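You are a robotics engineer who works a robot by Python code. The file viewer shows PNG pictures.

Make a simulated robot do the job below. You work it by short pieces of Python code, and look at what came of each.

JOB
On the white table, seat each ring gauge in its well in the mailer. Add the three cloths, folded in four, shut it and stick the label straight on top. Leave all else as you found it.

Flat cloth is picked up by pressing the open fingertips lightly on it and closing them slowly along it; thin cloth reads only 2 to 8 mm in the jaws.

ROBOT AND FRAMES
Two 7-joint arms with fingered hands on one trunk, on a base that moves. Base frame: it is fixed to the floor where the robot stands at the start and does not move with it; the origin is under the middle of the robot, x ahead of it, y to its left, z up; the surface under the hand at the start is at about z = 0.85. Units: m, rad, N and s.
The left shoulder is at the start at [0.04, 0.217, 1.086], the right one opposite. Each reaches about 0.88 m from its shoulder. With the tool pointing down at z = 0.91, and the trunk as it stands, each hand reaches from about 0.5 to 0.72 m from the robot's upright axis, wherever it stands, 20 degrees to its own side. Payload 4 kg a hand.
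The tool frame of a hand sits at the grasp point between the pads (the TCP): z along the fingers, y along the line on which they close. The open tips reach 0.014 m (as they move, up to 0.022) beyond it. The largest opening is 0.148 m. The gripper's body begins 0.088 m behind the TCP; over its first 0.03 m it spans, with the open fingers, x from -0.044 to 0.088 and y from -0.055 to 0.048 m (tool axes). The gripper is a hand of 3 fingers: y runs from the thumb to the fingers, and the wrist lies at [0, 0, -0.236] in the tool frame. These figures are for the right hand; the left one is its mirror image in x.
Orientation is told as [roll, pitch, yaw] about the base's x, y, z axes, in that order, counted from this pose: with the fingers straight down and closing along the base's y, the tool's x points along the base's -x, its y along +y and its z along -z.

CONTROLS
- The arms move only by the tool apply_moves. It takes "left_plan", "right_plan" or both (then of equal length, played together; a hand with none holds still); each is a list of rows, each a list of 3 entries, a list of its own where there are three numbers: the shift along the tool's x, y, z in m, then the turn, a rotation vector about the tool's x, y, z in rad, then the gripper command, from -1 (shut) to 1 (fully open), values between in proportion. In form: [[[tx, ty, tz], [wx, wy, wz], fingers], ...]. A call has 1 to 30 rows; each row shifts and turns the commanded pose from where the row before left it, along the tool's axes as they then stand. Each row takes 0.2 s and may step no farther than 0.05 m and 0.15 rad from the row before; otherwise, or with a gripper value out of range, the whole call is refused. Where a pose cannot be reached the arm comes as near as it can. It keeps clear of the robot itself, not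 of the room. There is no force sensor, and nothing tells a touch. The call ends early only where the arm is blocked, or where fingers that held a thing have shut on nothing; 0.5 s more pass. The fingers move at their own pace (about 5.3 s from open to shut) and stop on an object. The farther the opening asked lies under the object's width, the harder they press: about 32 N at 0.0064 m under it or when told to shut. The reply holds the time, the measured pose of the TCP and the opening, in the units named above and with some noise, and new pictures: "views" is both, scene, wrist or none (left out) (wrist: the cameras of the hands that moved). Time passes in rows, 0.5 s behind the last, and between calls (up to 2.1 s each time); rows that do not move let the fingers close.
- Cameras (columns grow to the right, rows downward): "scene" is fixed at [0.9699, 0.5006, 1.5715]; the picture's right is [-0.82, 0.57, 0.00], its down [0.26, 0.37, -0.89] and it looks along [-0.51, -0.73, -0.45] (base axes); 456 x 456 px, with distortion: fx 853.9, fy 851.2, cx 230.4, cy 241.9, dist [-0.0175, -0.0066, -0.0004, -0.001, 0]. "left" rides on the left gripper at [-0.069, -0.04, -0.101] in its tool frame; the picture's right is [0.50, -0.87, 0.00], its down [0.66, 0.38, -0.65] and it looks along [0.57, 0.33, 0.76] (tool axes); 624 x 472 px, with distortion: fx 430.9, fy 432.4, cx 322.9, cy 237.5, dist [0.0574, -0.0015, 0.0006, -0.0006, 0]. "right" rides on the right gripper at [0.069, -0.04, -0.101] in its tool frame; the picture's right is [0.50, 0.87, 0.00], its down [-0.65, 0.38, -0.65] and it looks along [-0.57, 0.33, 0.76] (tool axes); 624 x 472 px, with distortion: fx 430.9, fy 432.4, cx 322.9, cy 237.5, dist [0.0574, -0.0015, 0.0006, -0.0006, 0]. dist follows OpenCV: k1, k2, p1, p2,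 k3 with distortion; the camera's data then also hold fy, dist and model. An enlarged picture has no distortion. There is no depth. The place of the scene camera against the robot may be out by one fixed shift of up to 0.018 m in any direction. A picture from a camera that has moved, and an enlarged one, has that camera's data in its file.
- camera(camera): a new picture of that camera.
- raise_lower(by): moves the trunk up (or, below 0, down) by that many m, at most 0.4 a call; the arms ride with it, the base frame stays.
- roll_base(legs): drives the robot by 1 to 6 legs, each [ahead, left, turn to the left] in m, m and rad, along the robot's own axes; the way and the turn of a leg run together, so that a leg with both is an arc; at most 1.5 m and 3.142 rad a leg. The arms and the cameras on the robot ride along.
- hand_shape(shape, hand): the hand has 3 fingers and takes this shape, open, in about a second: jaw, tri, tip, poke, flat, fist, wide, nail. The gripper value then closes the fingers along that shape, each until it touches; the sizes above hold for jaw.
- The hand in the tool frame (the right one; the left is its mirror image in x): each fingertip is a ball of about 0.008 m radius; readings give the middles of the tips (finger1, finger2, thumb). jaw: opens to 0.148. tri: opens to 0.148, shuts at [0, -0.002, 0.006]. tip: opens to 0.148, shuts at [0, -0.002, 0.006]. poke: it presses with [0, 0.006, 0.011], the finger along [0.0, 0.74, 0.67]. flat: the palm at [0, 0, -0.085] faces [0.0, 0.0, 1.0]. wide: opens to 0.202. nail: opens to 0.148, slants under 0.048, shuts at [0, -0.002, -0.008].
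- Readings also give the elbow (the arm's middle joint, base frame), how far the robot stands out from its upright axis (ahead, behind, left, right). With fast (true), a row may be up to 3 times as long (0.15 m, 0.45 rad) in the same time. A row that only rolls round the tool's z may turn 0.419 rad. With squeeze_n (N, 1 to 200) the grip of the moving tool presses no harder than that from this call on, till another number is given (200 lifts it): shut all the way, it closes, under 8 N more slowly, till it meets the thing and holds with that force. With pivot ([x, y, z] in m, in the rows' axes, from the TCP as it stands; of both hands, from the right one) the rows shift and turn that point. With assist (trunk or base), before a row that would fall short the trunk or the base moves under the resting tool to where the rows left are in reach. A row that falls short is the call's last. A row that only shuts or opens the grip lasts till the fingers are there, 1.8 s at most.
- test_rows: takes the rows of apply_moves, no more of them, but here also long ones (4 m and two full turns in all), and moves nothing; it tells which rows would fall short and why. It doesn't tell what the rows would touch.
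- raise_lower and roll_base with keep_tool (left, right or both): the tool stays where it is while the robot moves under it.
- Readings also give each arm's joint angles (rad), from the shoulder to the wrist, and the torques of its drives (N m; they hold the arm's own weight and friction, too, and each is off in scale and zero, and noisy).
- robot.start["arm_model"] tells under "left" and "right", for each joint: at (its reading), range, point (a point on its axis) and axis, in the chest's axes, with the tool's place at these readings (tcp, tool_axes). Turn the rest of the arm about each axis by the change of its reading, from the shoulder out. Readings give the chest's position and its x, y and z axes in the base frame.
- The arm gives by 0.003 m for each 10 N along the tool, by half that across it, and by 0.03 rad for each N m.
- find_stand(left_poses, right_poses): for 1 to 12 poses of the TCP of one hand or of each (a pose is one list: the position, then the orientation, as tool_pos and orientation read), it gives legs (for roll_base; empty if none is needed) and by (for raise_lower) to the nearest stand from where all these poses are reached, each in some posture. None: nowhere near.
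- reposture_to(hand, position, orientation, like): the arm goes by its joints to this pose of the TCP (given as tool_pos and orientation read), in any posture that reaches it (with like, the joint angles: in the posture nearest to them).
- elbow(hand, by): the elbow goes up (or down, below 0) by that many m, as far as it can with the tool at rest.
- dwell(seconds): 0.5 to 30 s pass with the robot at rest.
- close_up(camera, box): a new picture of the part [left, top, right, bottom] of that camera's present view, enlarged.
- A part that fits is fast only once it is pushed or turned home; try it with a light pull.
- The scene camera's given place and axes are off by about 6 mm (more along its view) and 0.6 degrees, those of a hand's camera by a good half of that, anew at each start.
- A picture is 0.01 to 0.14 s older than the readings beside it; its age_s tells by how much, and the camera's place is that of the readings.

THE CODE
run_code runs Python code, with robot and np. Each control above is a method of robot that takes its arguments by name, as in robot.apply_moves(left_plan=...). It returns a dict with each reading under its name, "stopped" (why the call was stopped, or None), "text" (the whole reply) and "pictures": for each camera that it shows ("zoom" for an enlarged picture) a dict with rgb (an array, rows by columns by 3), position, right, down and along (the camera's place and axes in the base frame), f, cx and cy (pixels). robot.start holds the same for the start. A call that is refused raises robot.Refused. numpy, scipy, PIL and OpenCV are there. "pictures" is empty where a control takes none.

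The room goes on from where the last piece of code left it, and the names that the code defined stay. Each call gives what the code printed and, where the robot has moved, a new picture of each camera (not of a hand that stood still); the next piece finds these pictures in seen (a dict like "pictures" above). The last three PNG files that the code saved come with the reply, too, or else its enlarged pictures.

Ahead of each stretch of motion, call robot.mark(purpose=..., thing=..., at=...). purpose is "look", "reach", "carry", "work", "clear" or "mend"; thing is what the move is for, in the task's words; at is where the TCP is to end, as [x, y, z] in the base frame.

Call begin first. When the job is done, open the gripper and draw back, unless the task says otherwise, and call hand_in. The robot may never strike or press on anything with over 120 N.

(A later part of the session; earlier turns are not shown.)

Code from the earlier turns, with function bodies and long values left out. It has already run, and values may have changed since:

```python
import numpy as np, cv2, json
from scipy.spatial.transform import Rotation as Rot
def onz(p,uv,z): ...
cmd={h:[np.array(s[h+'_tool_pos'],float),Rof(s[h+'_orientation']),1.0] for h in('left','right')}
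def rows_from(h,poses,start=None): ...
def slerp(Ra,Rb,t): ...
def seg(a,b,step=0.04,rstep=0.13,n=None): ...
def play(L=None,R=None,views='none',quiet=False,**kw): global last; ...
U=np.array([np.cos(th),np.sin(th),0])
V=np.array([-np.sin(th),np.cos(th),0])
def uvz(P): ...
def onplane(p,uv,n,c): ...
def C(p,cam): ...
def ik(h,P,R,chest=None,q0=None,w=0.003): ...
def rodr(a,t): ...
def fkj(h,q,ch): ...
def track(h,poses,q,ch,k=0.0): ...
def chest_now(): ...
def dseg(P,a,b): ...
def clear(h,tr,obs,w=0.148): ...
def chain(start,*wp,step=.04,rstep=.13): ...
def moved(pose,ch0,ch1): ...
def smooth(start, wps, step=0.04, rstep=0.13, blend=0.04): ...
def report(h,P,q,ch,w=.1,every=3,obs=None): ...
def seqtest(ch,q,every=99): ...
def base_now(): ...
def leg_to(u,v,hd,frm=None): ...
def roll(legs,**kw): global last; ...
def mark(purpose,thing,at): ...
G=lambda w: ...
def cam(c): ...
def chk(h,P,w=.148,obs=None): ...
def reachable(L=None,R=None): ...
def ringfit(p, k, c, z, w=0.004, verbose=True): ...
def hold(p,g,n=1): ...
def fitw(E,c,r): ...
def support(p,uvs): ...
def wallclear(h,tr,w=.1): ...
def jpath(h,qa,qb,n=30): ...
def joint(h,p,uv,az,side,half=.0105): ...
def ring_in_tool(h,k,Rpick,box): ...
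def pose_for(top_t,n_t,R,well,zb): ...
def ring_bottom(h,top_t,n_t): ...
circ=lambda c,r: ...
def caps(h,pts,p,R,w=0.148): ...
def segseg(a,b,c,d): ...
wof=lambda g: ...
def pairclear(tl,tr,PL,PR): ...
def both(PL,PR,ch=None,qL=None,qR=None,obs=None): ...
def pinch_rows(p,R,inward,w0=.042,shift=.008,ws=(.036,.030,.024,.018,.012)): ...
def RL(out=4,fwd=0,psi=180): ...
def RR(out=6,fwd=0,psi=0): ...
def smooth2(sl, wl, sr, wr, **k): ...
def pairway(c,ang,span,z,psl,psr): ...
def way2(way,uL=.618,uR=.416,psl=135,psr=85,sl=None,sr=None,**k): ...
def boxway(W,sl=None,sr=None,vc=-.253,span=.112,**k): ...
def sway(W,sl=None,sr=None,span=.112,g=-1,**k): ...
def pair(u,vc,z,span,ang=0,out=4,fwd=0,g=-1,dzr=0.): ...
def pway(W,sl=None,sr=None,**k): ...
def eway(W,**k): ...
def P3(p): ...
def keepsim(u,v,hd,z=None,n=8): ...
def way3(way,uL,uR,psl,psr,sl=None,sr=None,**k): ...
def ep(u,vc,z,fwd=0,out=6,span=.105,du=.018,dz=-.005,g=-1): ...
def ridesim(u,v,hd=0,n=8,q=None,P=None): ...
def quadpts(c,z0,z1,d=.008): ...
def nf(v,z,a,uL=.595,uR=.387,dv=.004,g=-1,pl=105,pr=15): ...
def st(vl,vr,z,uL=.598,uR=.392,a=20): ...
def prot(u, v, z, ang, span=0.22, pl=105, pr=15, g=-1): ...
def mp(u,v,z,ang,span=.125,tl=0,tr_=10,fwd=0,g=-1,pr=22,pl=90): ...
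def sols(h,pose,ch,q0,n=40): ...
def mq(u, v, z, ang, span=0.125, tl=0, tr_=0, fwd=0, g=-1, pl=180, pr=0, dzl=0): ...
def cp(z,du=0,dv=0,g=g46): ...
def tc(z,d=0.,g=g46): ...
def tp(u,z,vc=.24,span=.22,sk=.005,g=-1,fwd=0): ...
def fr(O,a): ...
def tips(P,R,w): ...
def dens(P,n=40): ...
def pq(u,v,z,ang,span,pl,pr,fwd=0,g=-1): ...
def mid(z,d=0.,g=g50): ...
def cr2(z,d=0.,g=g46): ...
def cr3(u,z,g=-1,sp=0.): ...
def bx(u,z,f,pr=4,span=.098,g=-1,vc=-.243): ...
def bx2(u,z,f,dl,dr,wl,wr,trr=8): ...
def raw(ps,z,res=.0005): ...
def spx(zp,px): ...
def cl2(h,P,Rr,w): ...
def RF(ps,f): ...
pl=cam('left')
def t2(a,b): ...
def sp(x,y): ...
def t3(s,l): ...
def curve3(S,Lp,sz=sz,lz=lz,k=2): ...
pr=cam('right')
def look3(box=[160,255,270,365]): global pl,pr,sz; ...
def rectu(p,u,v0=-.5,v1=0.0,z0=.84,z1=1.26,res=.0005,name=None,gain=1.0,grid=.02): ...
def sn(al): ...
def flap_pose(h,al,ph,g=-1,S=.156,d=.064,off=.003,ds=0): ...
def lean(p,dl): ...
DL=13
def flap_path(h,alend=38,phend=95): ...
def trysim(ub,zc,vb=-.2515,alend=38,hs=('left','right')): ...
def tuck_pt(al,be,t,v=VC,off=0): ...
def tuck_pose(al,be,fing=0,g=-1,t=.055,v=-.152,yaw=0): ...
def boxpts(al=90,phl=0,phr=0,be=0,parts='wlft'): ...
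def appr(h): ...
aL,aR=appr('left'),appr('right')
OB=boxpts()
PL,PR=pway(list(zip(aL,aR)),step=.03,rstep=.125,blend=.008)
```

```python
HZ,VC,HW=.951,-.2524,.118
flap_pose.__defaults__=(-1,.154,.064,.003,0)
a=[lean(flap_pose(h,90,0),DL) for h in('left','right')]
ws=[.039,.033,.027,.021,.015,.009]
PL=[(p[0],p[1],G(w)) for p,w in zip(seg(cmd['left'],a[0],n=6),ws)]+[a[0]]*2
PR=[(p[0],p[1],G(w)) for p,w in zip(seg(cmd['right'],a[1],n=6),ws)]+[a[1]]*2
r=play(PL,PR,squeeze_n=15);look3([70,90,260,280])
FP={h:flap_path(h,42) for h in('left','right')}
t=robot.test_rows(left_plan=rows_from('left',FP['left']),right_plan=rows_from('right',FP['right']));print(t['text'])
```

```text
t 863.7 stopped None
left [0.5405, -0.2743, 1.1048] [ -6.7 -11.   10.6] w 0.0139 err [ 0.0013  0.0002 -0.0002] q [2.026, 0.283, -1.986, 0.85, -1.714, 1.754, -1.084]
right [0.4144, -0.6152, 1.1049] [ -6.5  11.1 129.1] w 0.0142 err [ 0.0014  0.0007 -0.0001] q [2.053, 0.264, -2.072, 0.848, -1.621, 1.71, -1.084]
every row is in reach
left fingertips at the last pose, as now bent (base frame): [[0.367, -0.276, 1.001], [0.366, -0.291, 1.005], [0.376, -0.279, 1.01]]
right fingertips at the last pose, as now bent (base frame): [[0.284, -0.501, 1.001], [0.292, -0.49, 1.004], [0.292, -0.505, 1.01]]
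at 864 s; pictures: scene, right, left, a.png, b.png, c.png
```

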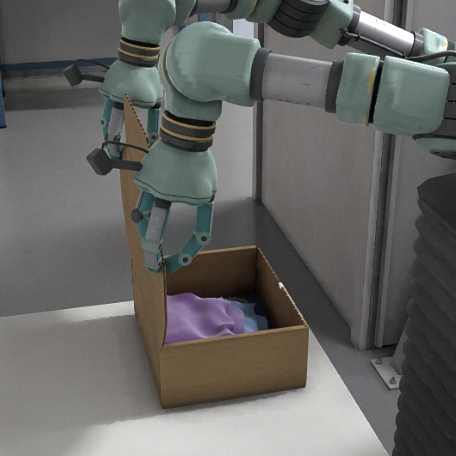

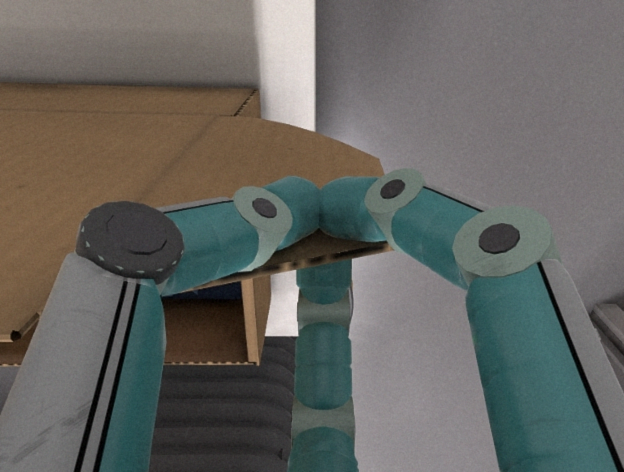

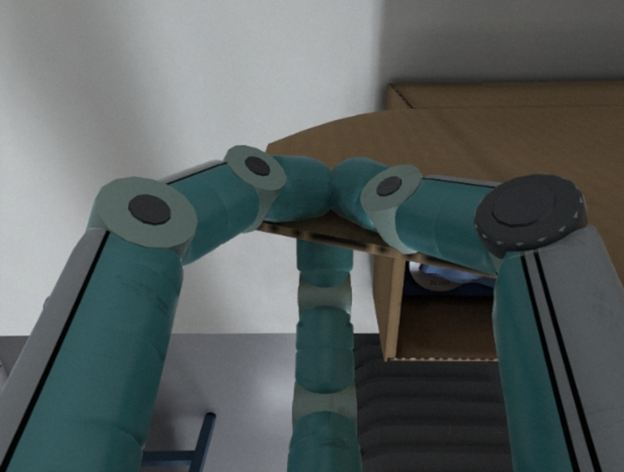

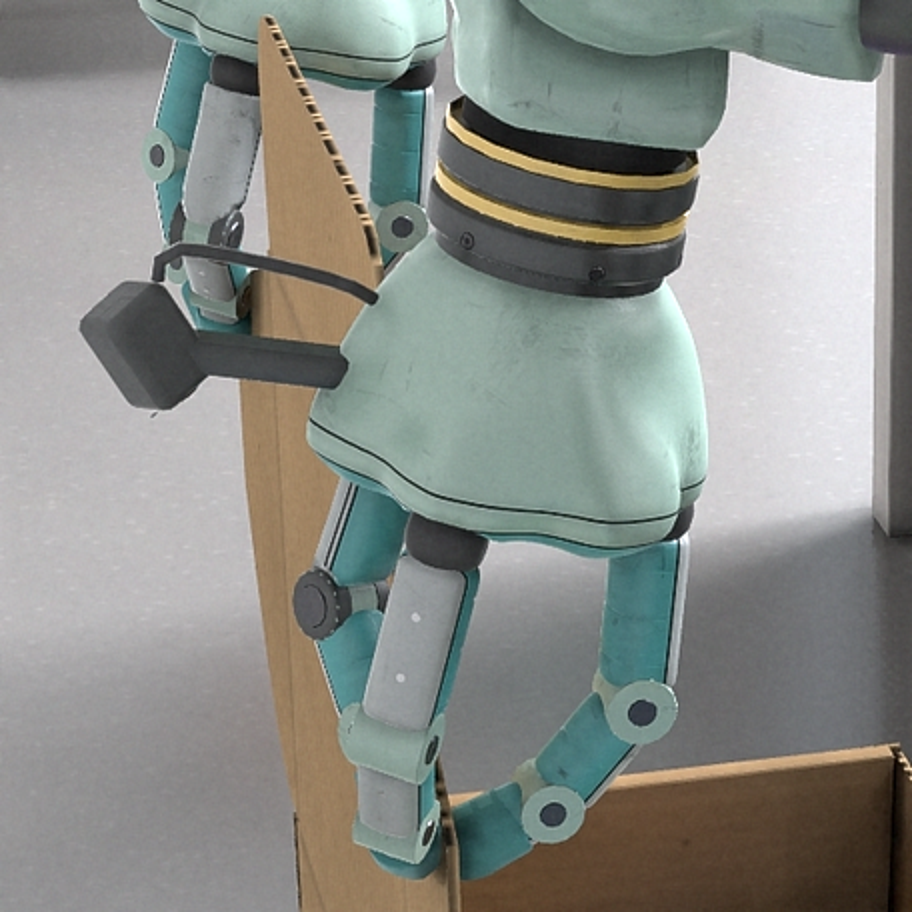

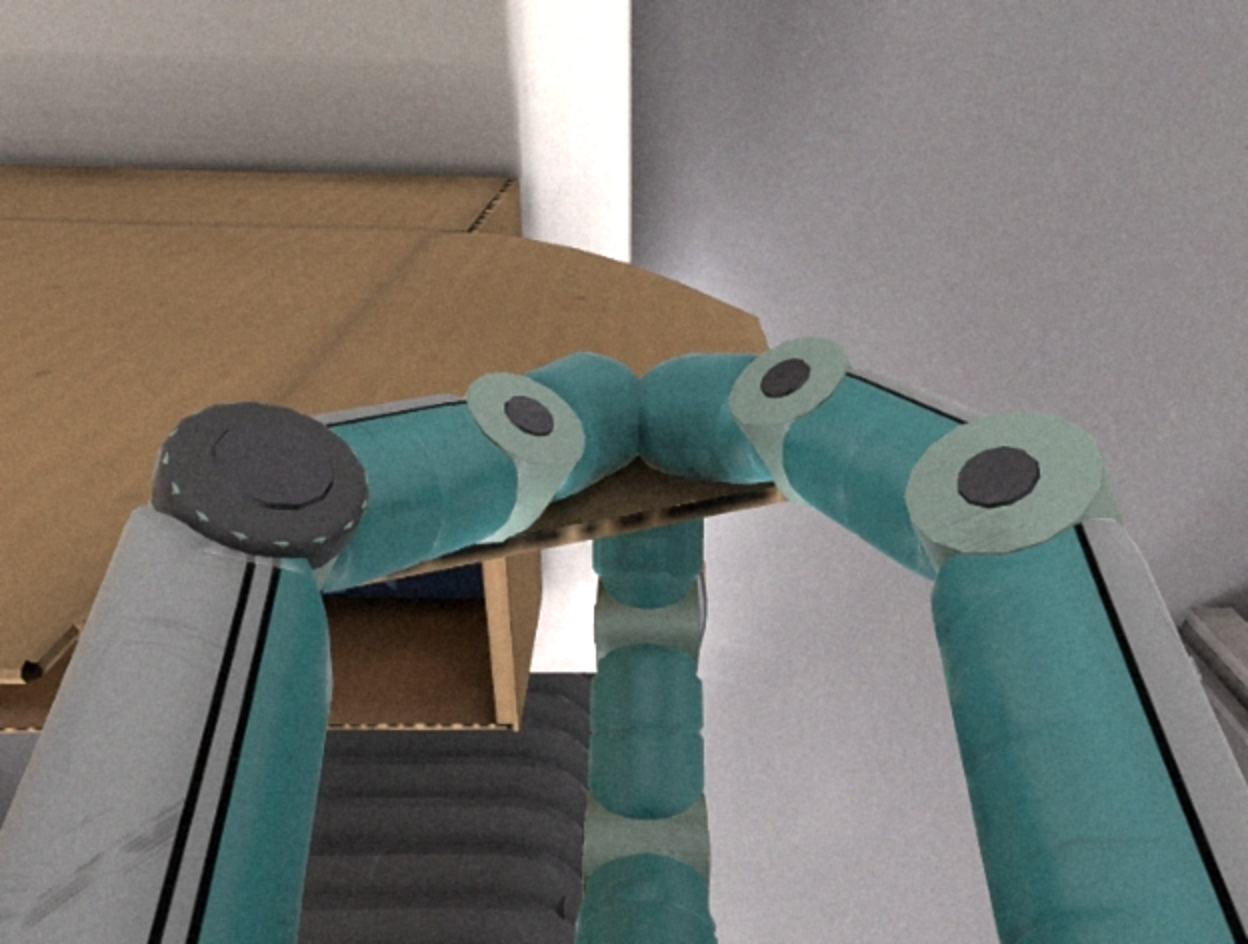

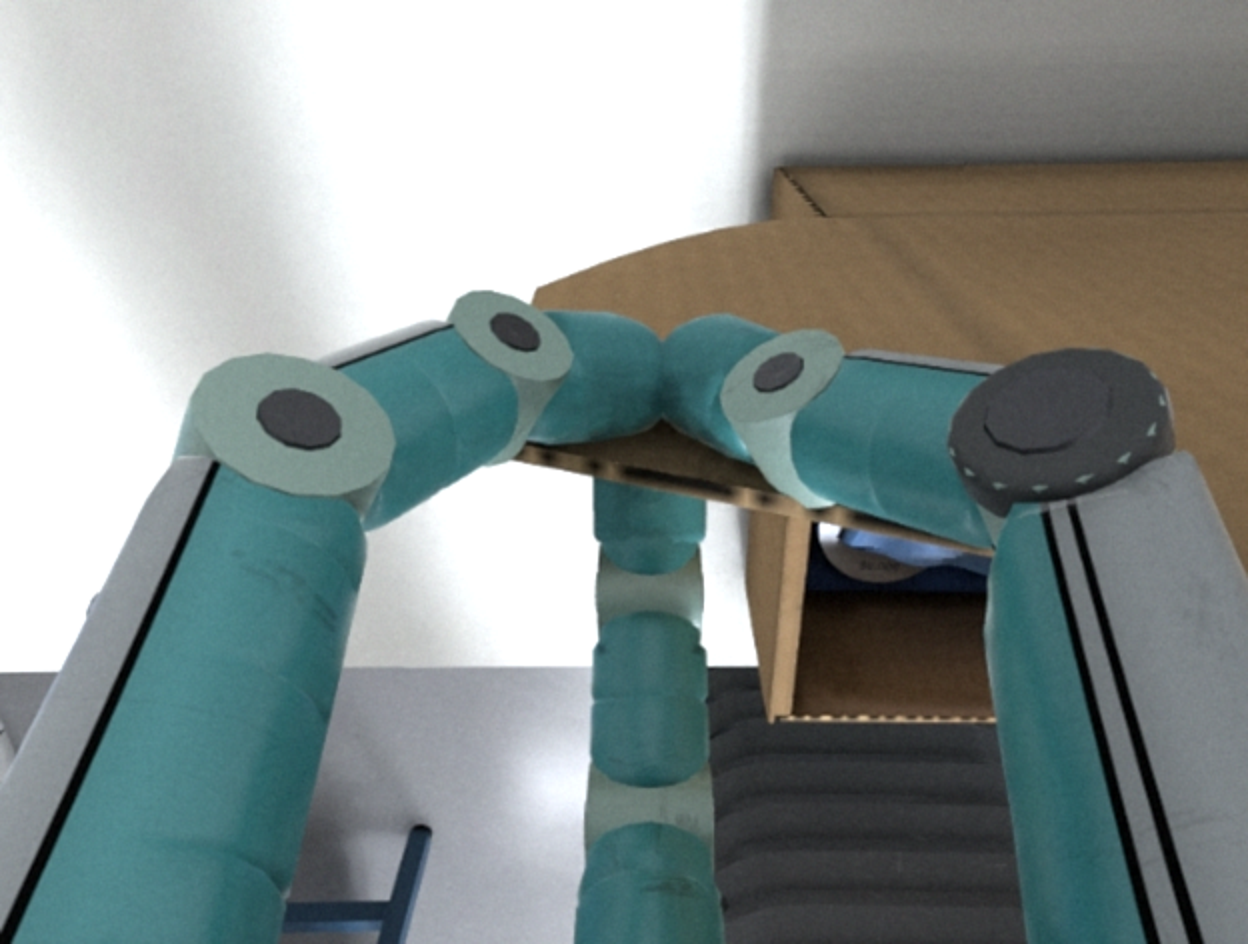

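```python
mark('work','mailer side flaps: fold in and lower the lid',FP['left'][-1][0])
r=play(FP['left'][:8],FP['right'][:8]);look3([70,90,320,340]);print(r['left_joint torques'],r['right_joint torques'])
```

```text
t 865.9 stopped None
left [0.4784, -0.2698, 1.1007] [-9.1 -2.1 57.6] w 0.011 err [ 0.0013  0.0015 -0.0005] q [2.079, 0.384, -1.941, 1.182, -1.747, 1.787, -0.049]
right [0.3644, -0.5791, 1.1008] [-9.   2.3 82. ] w 0.0113 err [ 0.0007 -0.0012 -0.0004] q [2.122, 0.36, -2.04, 1.176, -1.639, 1.717, -0.047]
[12.7, -3.48, 7.23, -2.34, 0.7, -0.43, 0.07] [20.52, -1.6, 6.73, -0.36, 0.44, -0.52, -0.38]
at 866 s; pictures: scene, right, left, a.png, b.png, c.png
```

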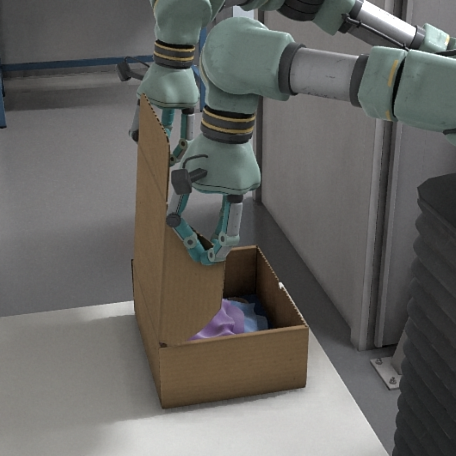

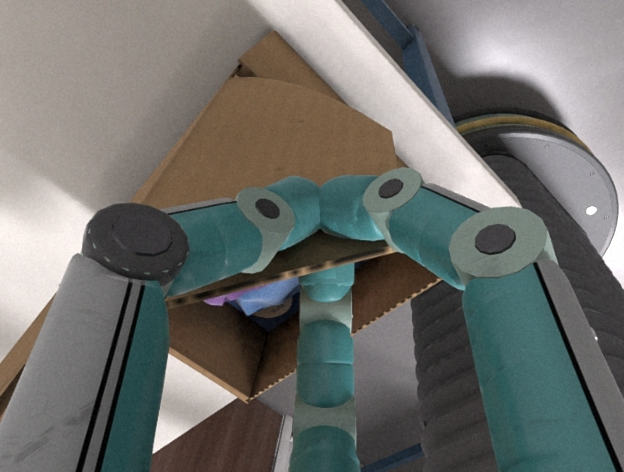

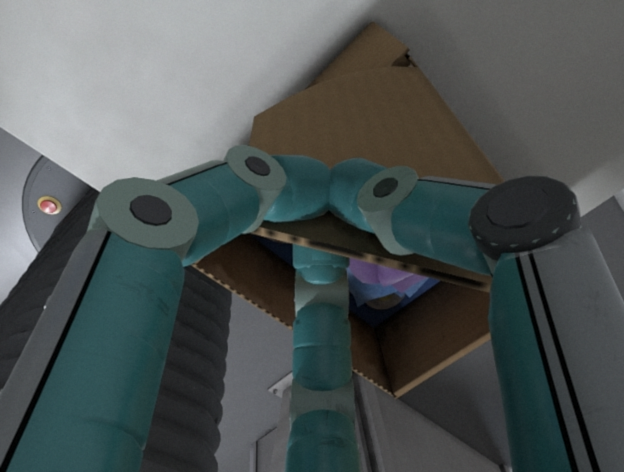

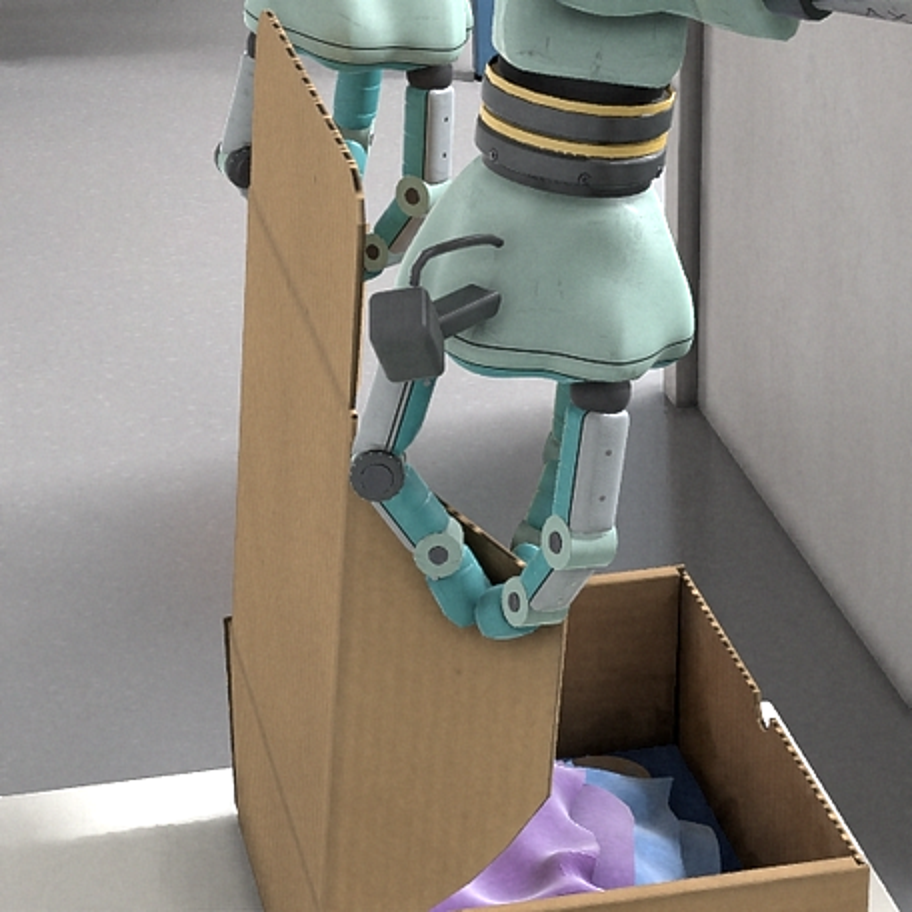

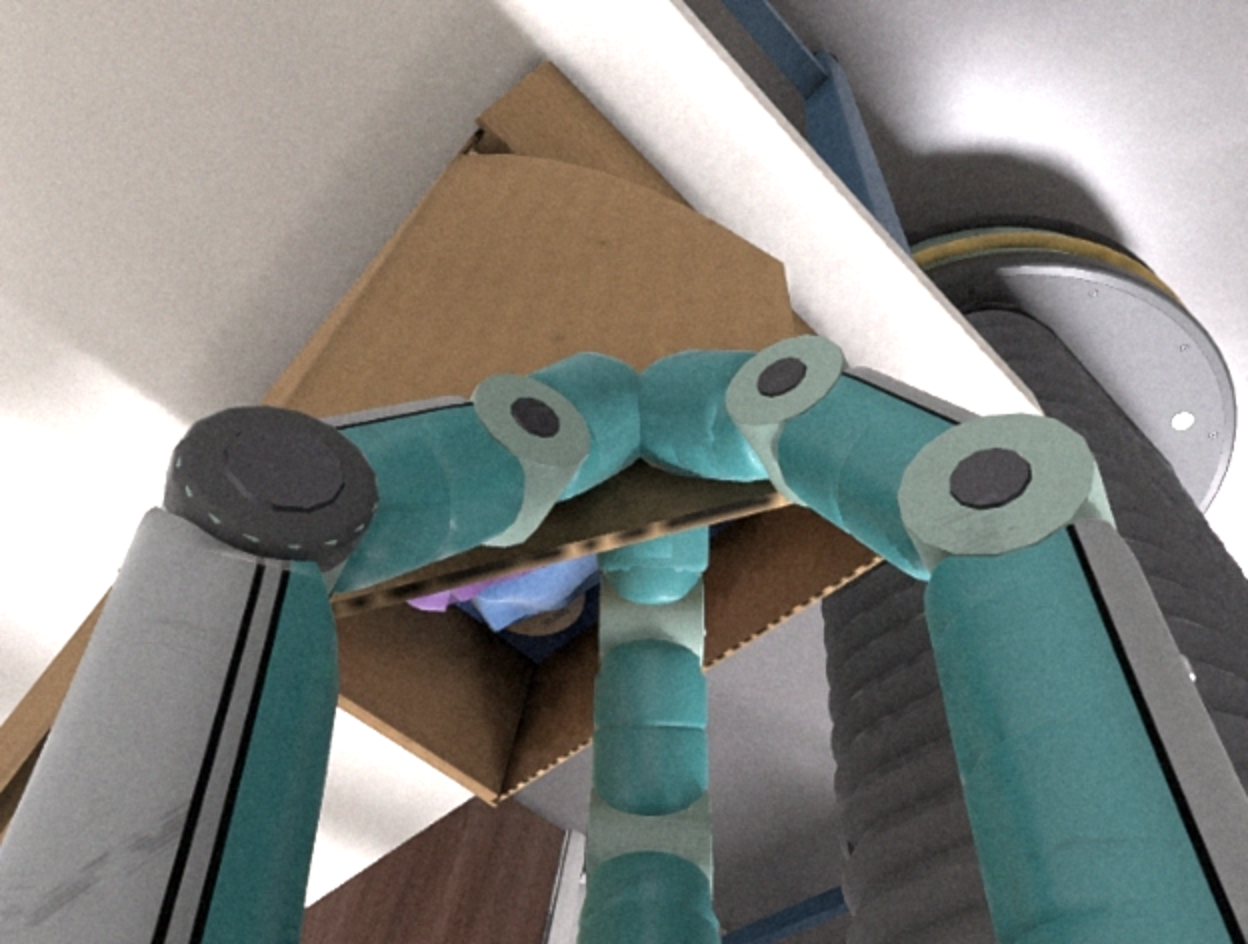

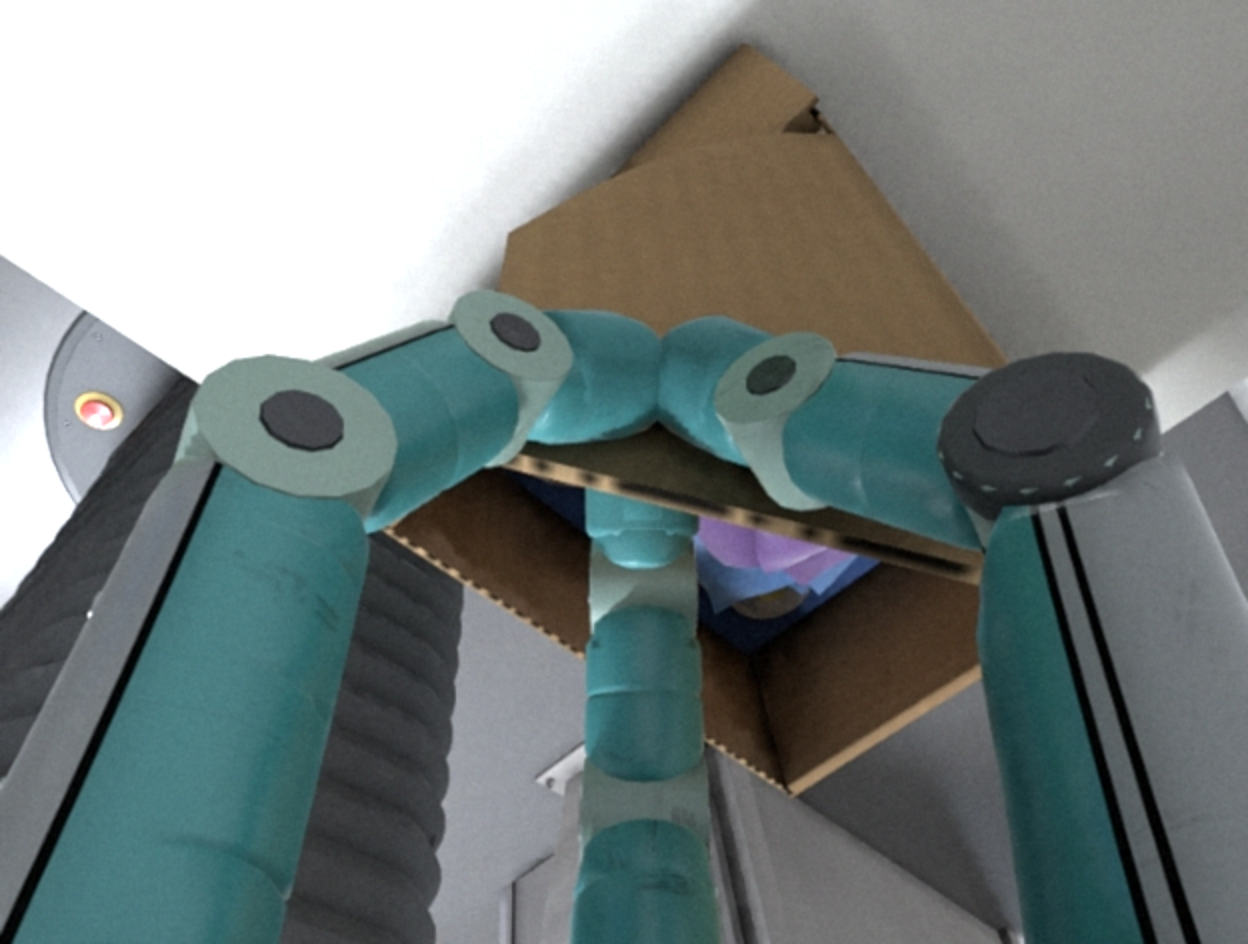

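```python
r=play(FP['left'][8:21],FP['right'][8:21]);look3([130,110,370,350]);print(r['left_joint torques'],r['right_joint torques'])
```

```text
t 869.1 stopped None
left [0.3851, -0.2884, 1.0474] [-27.   17.9 100.6] w 0.0116 err [-0.0008  0.0004 -0.0003] q [2.035, 0.546, -1.847, 2.033, -2.262, 1.571, 1.679]
right [0.3055, -0.5052, 1.0478] [-27.2 -17.7  39.1] w 0.011 err [-0.0003  0.0001  0.0001] q [2.161, 0.504, -2.016, 2.032, -2.147, 1.391, 1.773]
[9.42, 0.1, 6.47, -2.02, -0.51, -0.63, -0.04] [16.55, -1.13, 5.28, 0.0, -0.43, -0.52, -0.44]
at 869 s; pictures: scene, right, left, a.png, b.png, c.png
```

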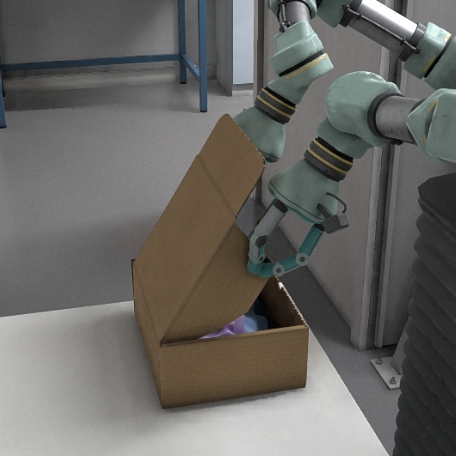

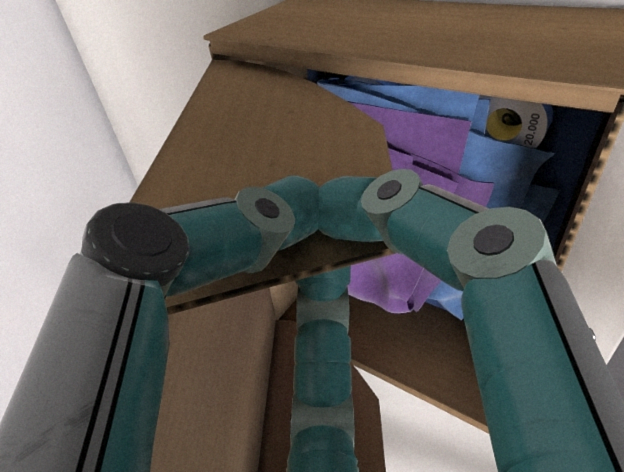

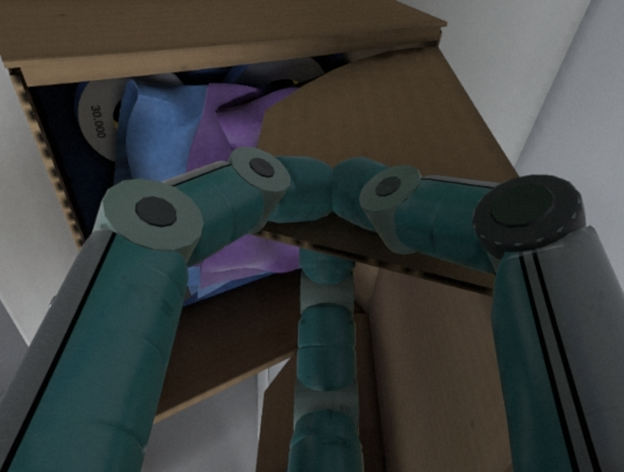

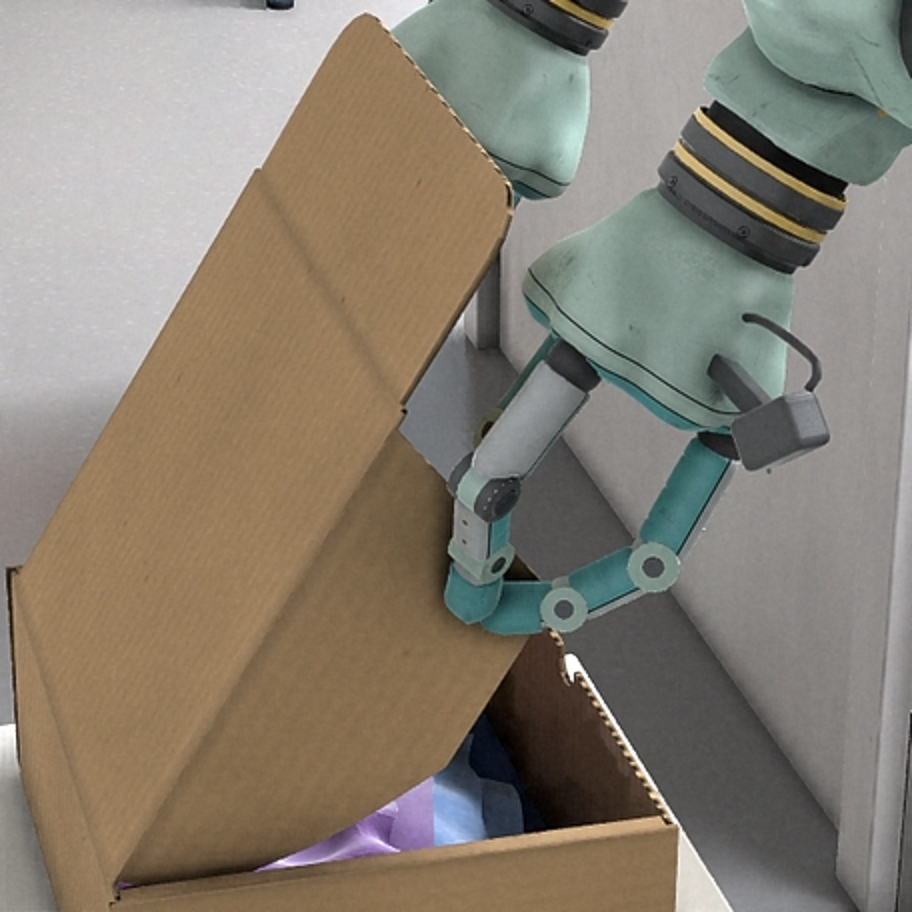

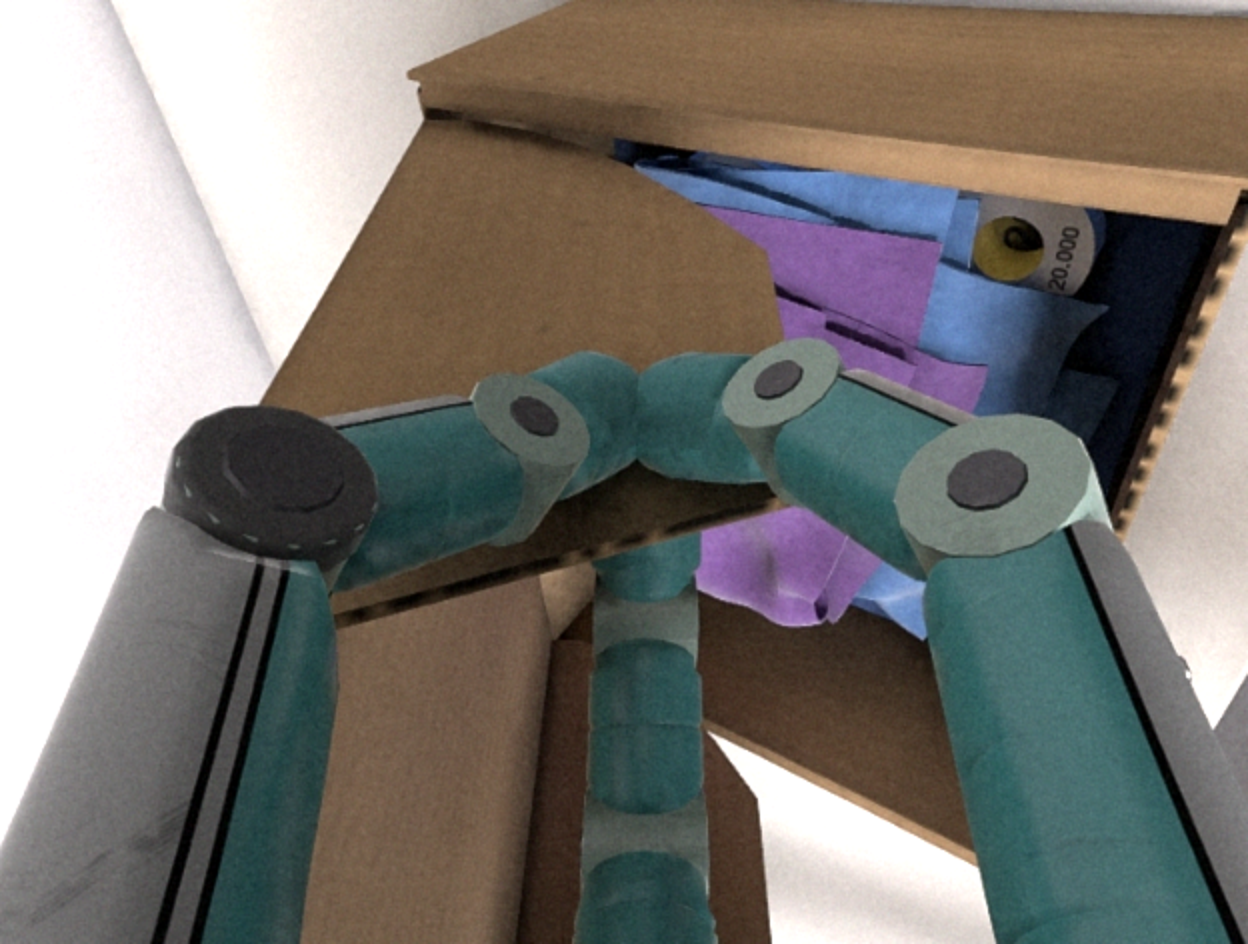

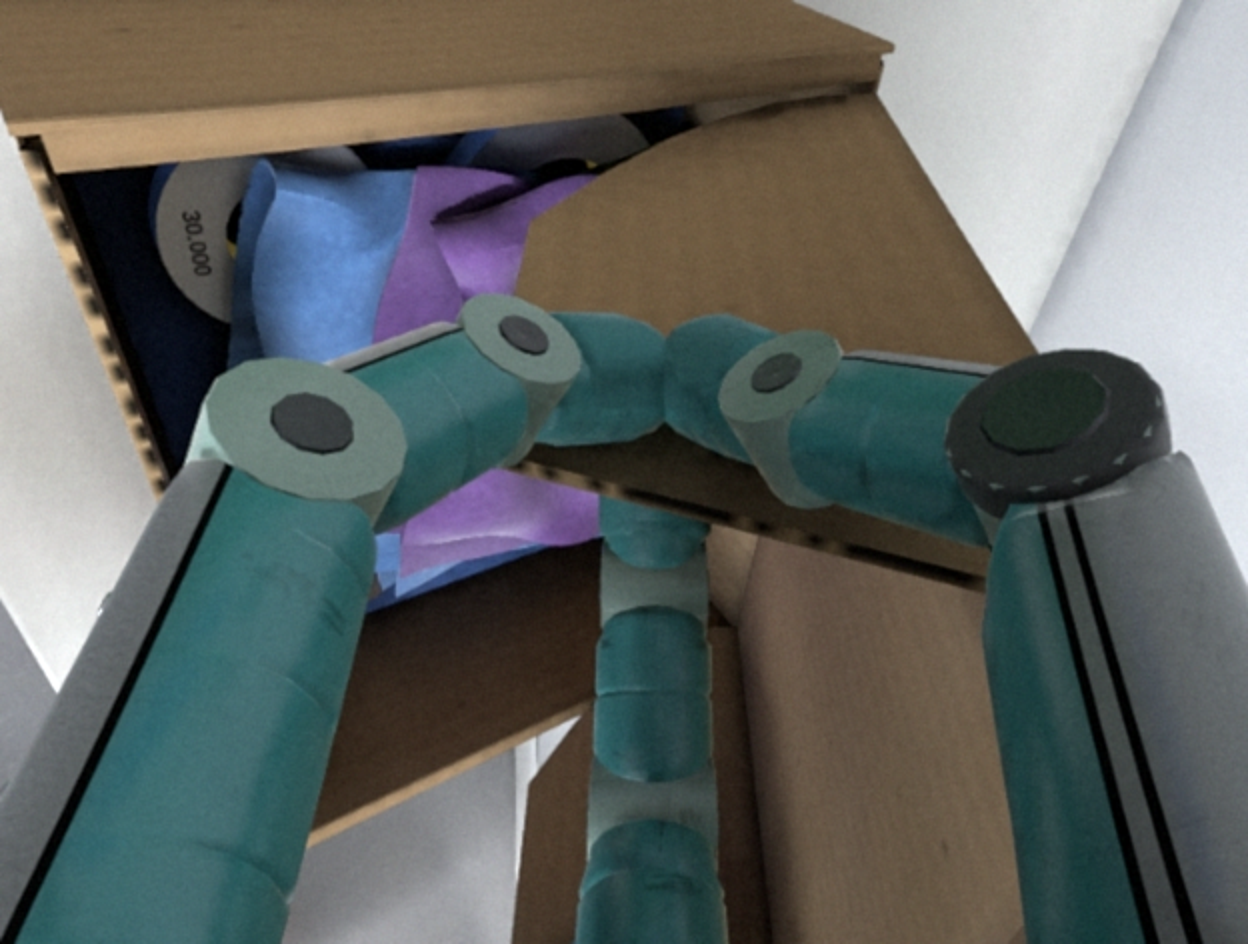

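```python
for ae in(34,36,38,40,42):
    A=np.linspace(58,ae,6)[1:];PL=[flap_pose('left',a,94) for a in A];PR=[flap_pose('right',a,94) for a in A]
    t=robot.test_rows(left_plan=rows_from('left',PL),right_plan=rows_from('right',PR));print(ae,t['text'][:300].split('\n')[0])
    o=both(PL,PR,obs=boxpts(parts='w'))
```

```text
34 left hand would fall short: row 5 (row 5: joint 5 at its end (1 is at the shoulder); short by 0.013 m and 0.07 rad; another posture of the arm reaches the last pose; with assist the robot looks for a place from which the rows are in reach)
left rows 5 err 0.0723 box (0.04, 'fing', 2) wall (0.409, 'fing', 0) q [ 2.23  0.34 -2.26  2.3  -2.75  1.46  2.36] elb [0.25 0.07 1.35]
right rows 5 err 0.0954 box (0.04, 'fing', 2) wall (0.409, 'fing', 0) q [ 2.22  0.41 -2.15  2.29 -2.69  1.52  2.21] elb [ 0.25 -0.59  1.35]
pair (0.093, 'wrist', 'wrist', 4)
36 left hand would fall short: row 5 (row 5: joint 5 at its end (1 is at the shoulder); short by 0.007 m and 0.035 rad; another posture of the arm reaches the last pose; with assist the robot looks for a place from which the rows are in reach)
left rows 5 err 0.0437 box (0.031, 'fing', 3) wall (0.408, 'fing', 0) q [ 2.19  0.38 -2.27  2.32 -2.8   1.49  2.34] elb [0.26 0.08 1.34]
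right rows 5 err 0.0437 box (0.031, 'fing', 3) wall (0.408, 'fing', 0) q [ 2.21  0.37 -2.3   2.32 -2.8   1.45  2.38] elb [ 0.25 -0.58  1.34]
pair (0.114, 'wrist', 'wrist', 4)
38 every row is in reach
left rows 5 err 0.019 box (0.036, 'fing', 3) wall (0.407, 'fing', 0) q [ 2.17  0.36 -2.28  2.34 -2.81  1.5   2.38] elb [0.26 0.07 1.33]
right rows 5 err 0.0396 box (0.036, 'fing', 3) wall (0.407, 'fing', 0) q [ 2.14  0.42 -2.17  2.32 -2.76  1.54  2.24] elb [ 0.26 -0.59  1.32]
pair (0.108, 'prox', 'prox', 4)
40 every row is in reach
left rows 5 err 0.0 box (0.03, 'fing', 4) wall (0.407, 'fing', 0) q [ 2.14  0.39 -2.27  2.35 -2.81  1.5   2.35] elb [0.26 0.09 1.32]
right rows 5 err 0.0359 box (0.04, 'fing', 3) wall (0.407, 'fing', 0) q [ 2.15  0.44 -2.15  2.3  -2.69  1.51  2.2 ] elb [ 0.26 -0.6   1.33]
pair (0.12, 'prox', 'prox', 4)
42 every row is in reach
left rows 5 err 0.0 box (0.036, 'fing', 4) wall (0.406, 'fing', 0) q [ 1.98  0.51 -2.02  2.32 -2.81  1.68  2.05] elb [0.27 0.12 1.27]
right rows 5 err 0.0 box (0.036, 'fing', 4) wall (0.406, 'fing', 0) q [ 2.09  0.47 -2.17  2.33 -2.76  1.53  2.21] elb [ 0.26 -0.61  1.31]
pair (0.125, 'prox', 'prox', 0)
at 869 s; pictures: scene
```

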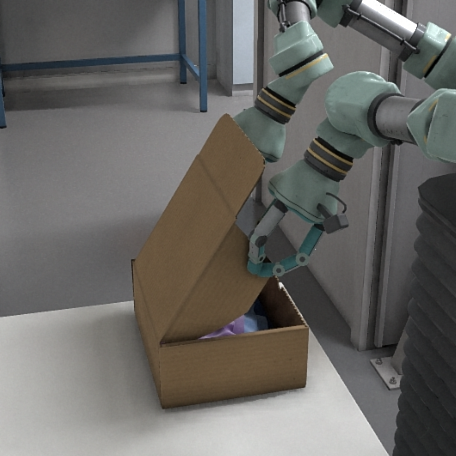

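```python
A=[55,50.5,46.5,43,41];PL=[flap_pose('left',a,93.5) for a in A];PR=[flap_pose('right',a,93.5) for a in A]
r=play(PL,PR);look3([130,150,370,390]);print(r['left_joint torques'],r['right_joint torques'])
```

```text
t 870.9 stopped None
left [0.3648, -0.279, 1.0036] [-43.7  24.7  93.4] w 0.011 err [-0.0007  0.0005 -0.0001] q [1.984, 0.511, -2.04, 2.354, -2.854, 1.695, 2.077]
right [0.2841, -0.499, 1.004] [-43.9 -24.7  46.2] w 0.0107 err [-0.0001  0.0001  0.0003] q [2.096, 0.452, -2.183, 2.353, -2.801, 1.559, 2.234]
[8.9, -0.7, 5.63, -1.53, -0.96, -0.48, 0.03] [15.25, -0.47, 4.58, 1.06, -0.73, -0.42, -0.41]
at 871 s; pictures: scene, right, left, a.png, b.png, c.png
```

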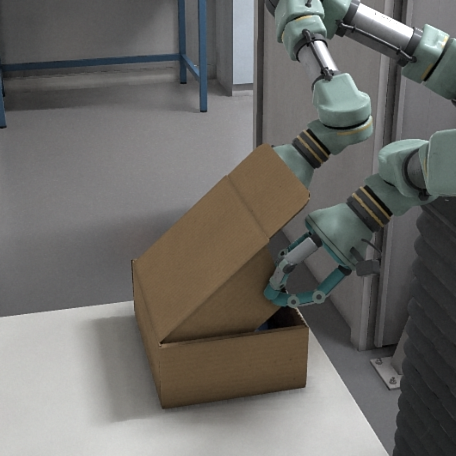

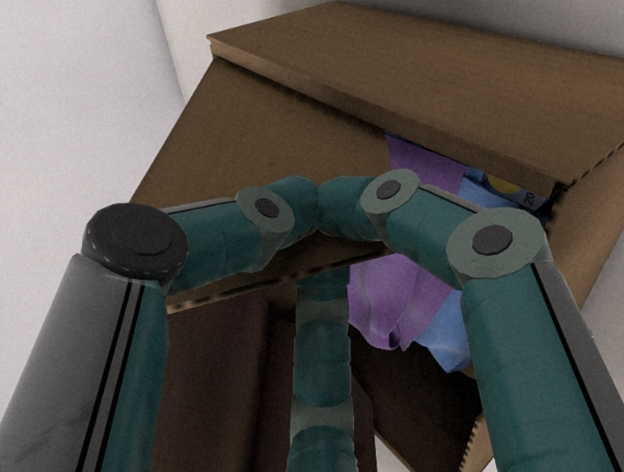

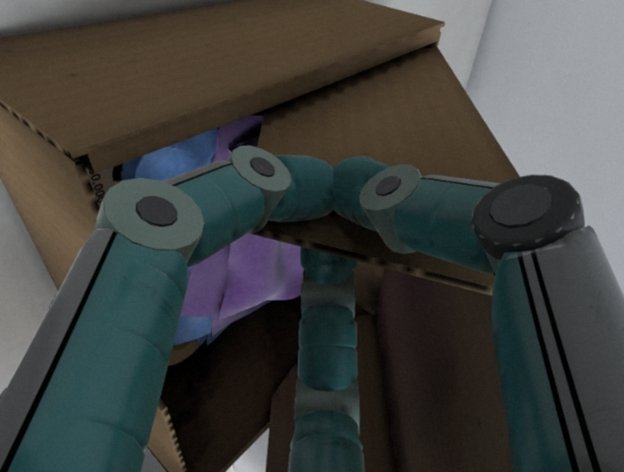

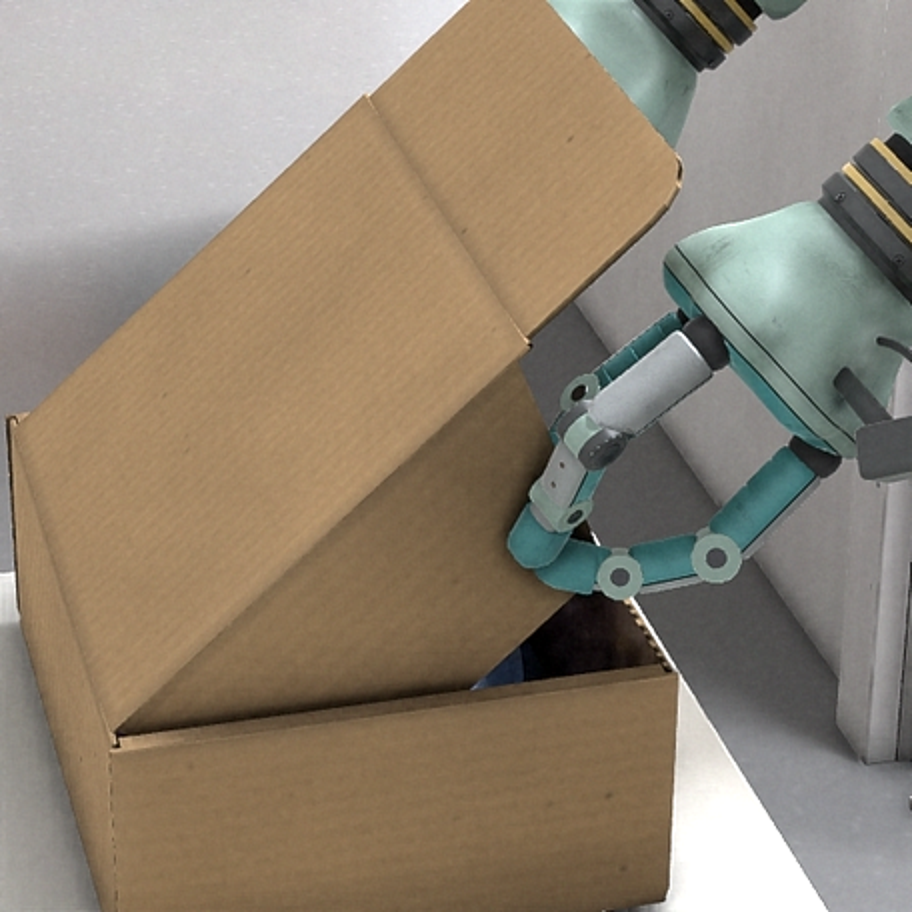

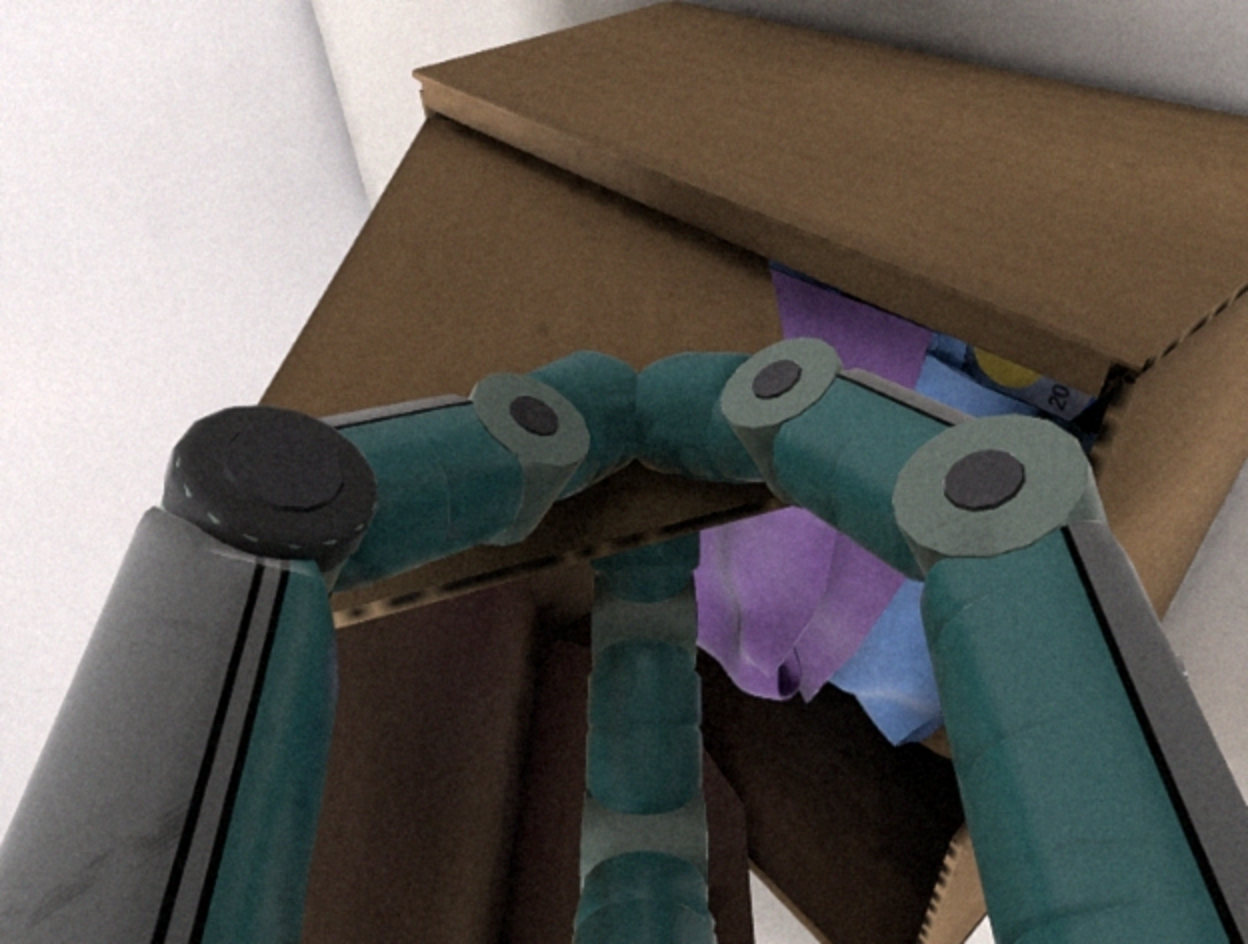

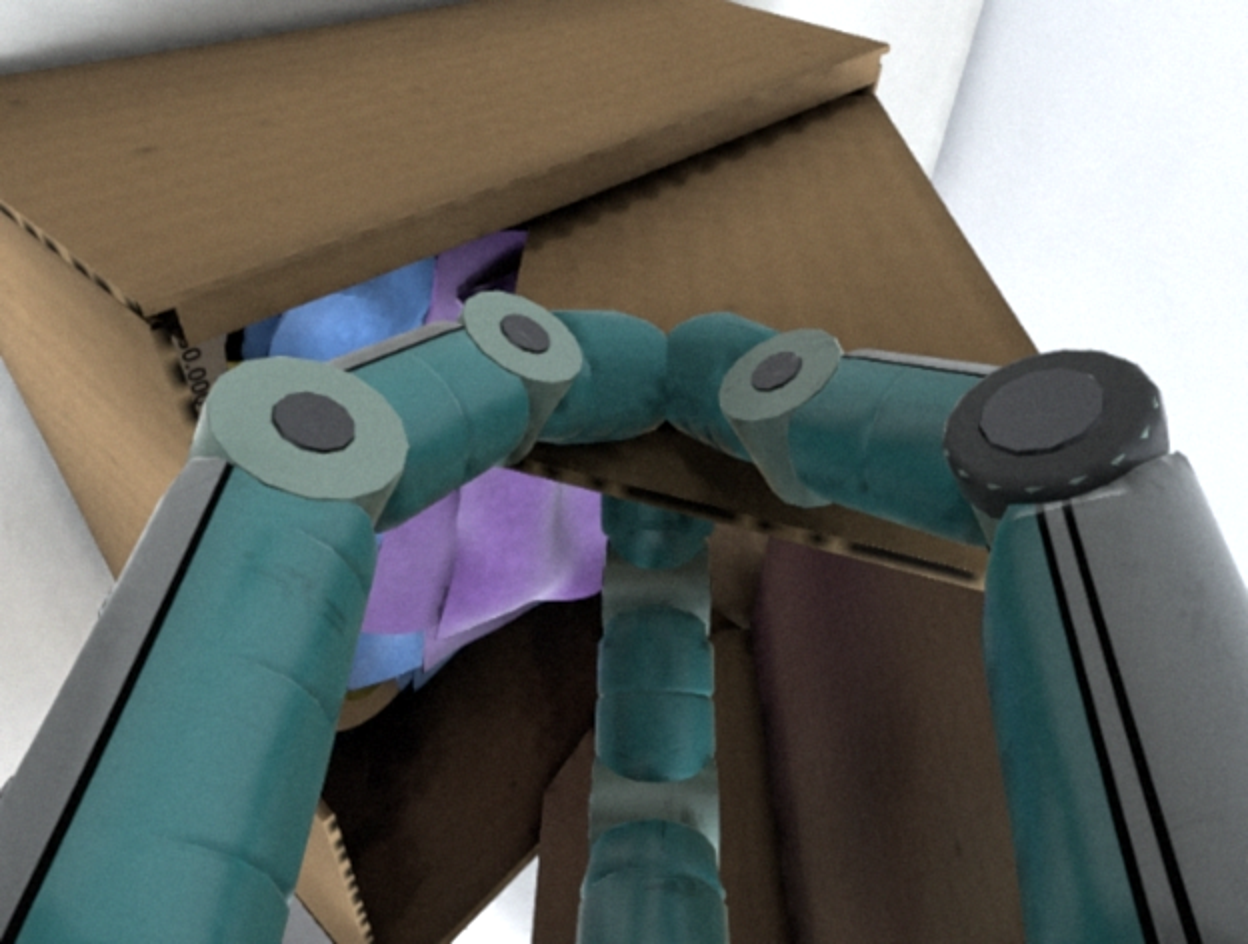

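```python
s41,n41=sn(41)
def yawp(p,deg,sg=1):
    R=Rot.from_rotvec(n41*np.radians(deg)).as_matrix()@p[1]
    if (R[:,2]@V)*sg>0: R=Rot.from_rotvec(-n41*np.radians(deg)).as_matrix()@p[1]
    return (p[0],R,p[2])
g=G(.04)
w1=yawp(flap_pose('left',41,92,g=g,ds=.028,off=.005),12)
w2=flap_pose('left',41,90,g=g,ds=.05,off=.05);w2=yawp(w2,40)
w4=tuck_pose(41,0,120,g=g,v=-.105,t=.055);w5=tuck_pose(41,0,120,g=g,v=-.153,t=.055)
w3=(w4[0]+n41*.03+V*.035-s41*.01,slerp(w2[1],w4[1],.6),g)
PL=hold(cmd['left'],G(.02),1)+hold(cmd['left'],G(.028),1)+smooth(cmd['left'],[w1,w2,w3,w4,w5],step=.022,rstep=.12,blend=.012)
OB=boxpts(41,90,93.5,0)
o=both(PL,[tuple(cmd['right'])]*len(PL),obs=OB)
print([clear('left',[t],OB,min(.04,.016+.005*i))[:2] for i,t in enumerate(o[0])]);print([round(t[1],3) for t in o[0]])
print(robot.test_rows(left_plan=rows_from('left',PL[:30]))['text'])
```

```text
left rows 21 err 0.0001 box (-0.002, 'fing', 0) wall (0.429, 'fing', 0) q [ 1.54  0.98 -1.63  1.74 -0.2   0.94 -0.17] elb [0.19 0.25 1.14]
right rows 21 err 0.0001 box (-0.005, 'fing', 0) wall (0.43, 'fing', 20) q [ 2.09  0.46 -2.19  2.34 -2.8   1.54  2.23] elb [ 0.26 -0.61  1.31]
pair (0.118, 'prox', 'prox', 1)
[(-0.003, 'fing'), (-0.002, 'fing'), (0.0, 'fing'), (0.003, 'fing'), (0.008, 'fing'), (0.014, 'fing'), (0.017, 'fing'), (0.025, 'fing'), (0.037, 'fing'), (0.047, 'fing'), (0.052, 'fing'), (0.049, 'fing'), (0.048, 'fing'), (0.047, 'fing'), (0.039, 'fing'), (0.031, 'fing'), (0.026, 'fing'), (0.021, 'fing'), (0.01, 'fing'), (0.008, 'fing'), (0.008, 'fing')]
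[0.0, 0.0, 0.0, 0.0, 0.0, 0.0, 0.0, 0.0, 0.0, 0.0, 0.0, 0.0, 0.0, 0.0, 0.0, 0.0, 0.0, 0.0, 0.0, 0.0, 0.0]
every row is in reach
left fingertips at the last pose, as now bent (base frame): [[0.329, -0.288, 1.113], [0.329, -0.289, 1.127], [0.34, -0.292, 1.117]]
at 871 s; pictures: scene
```

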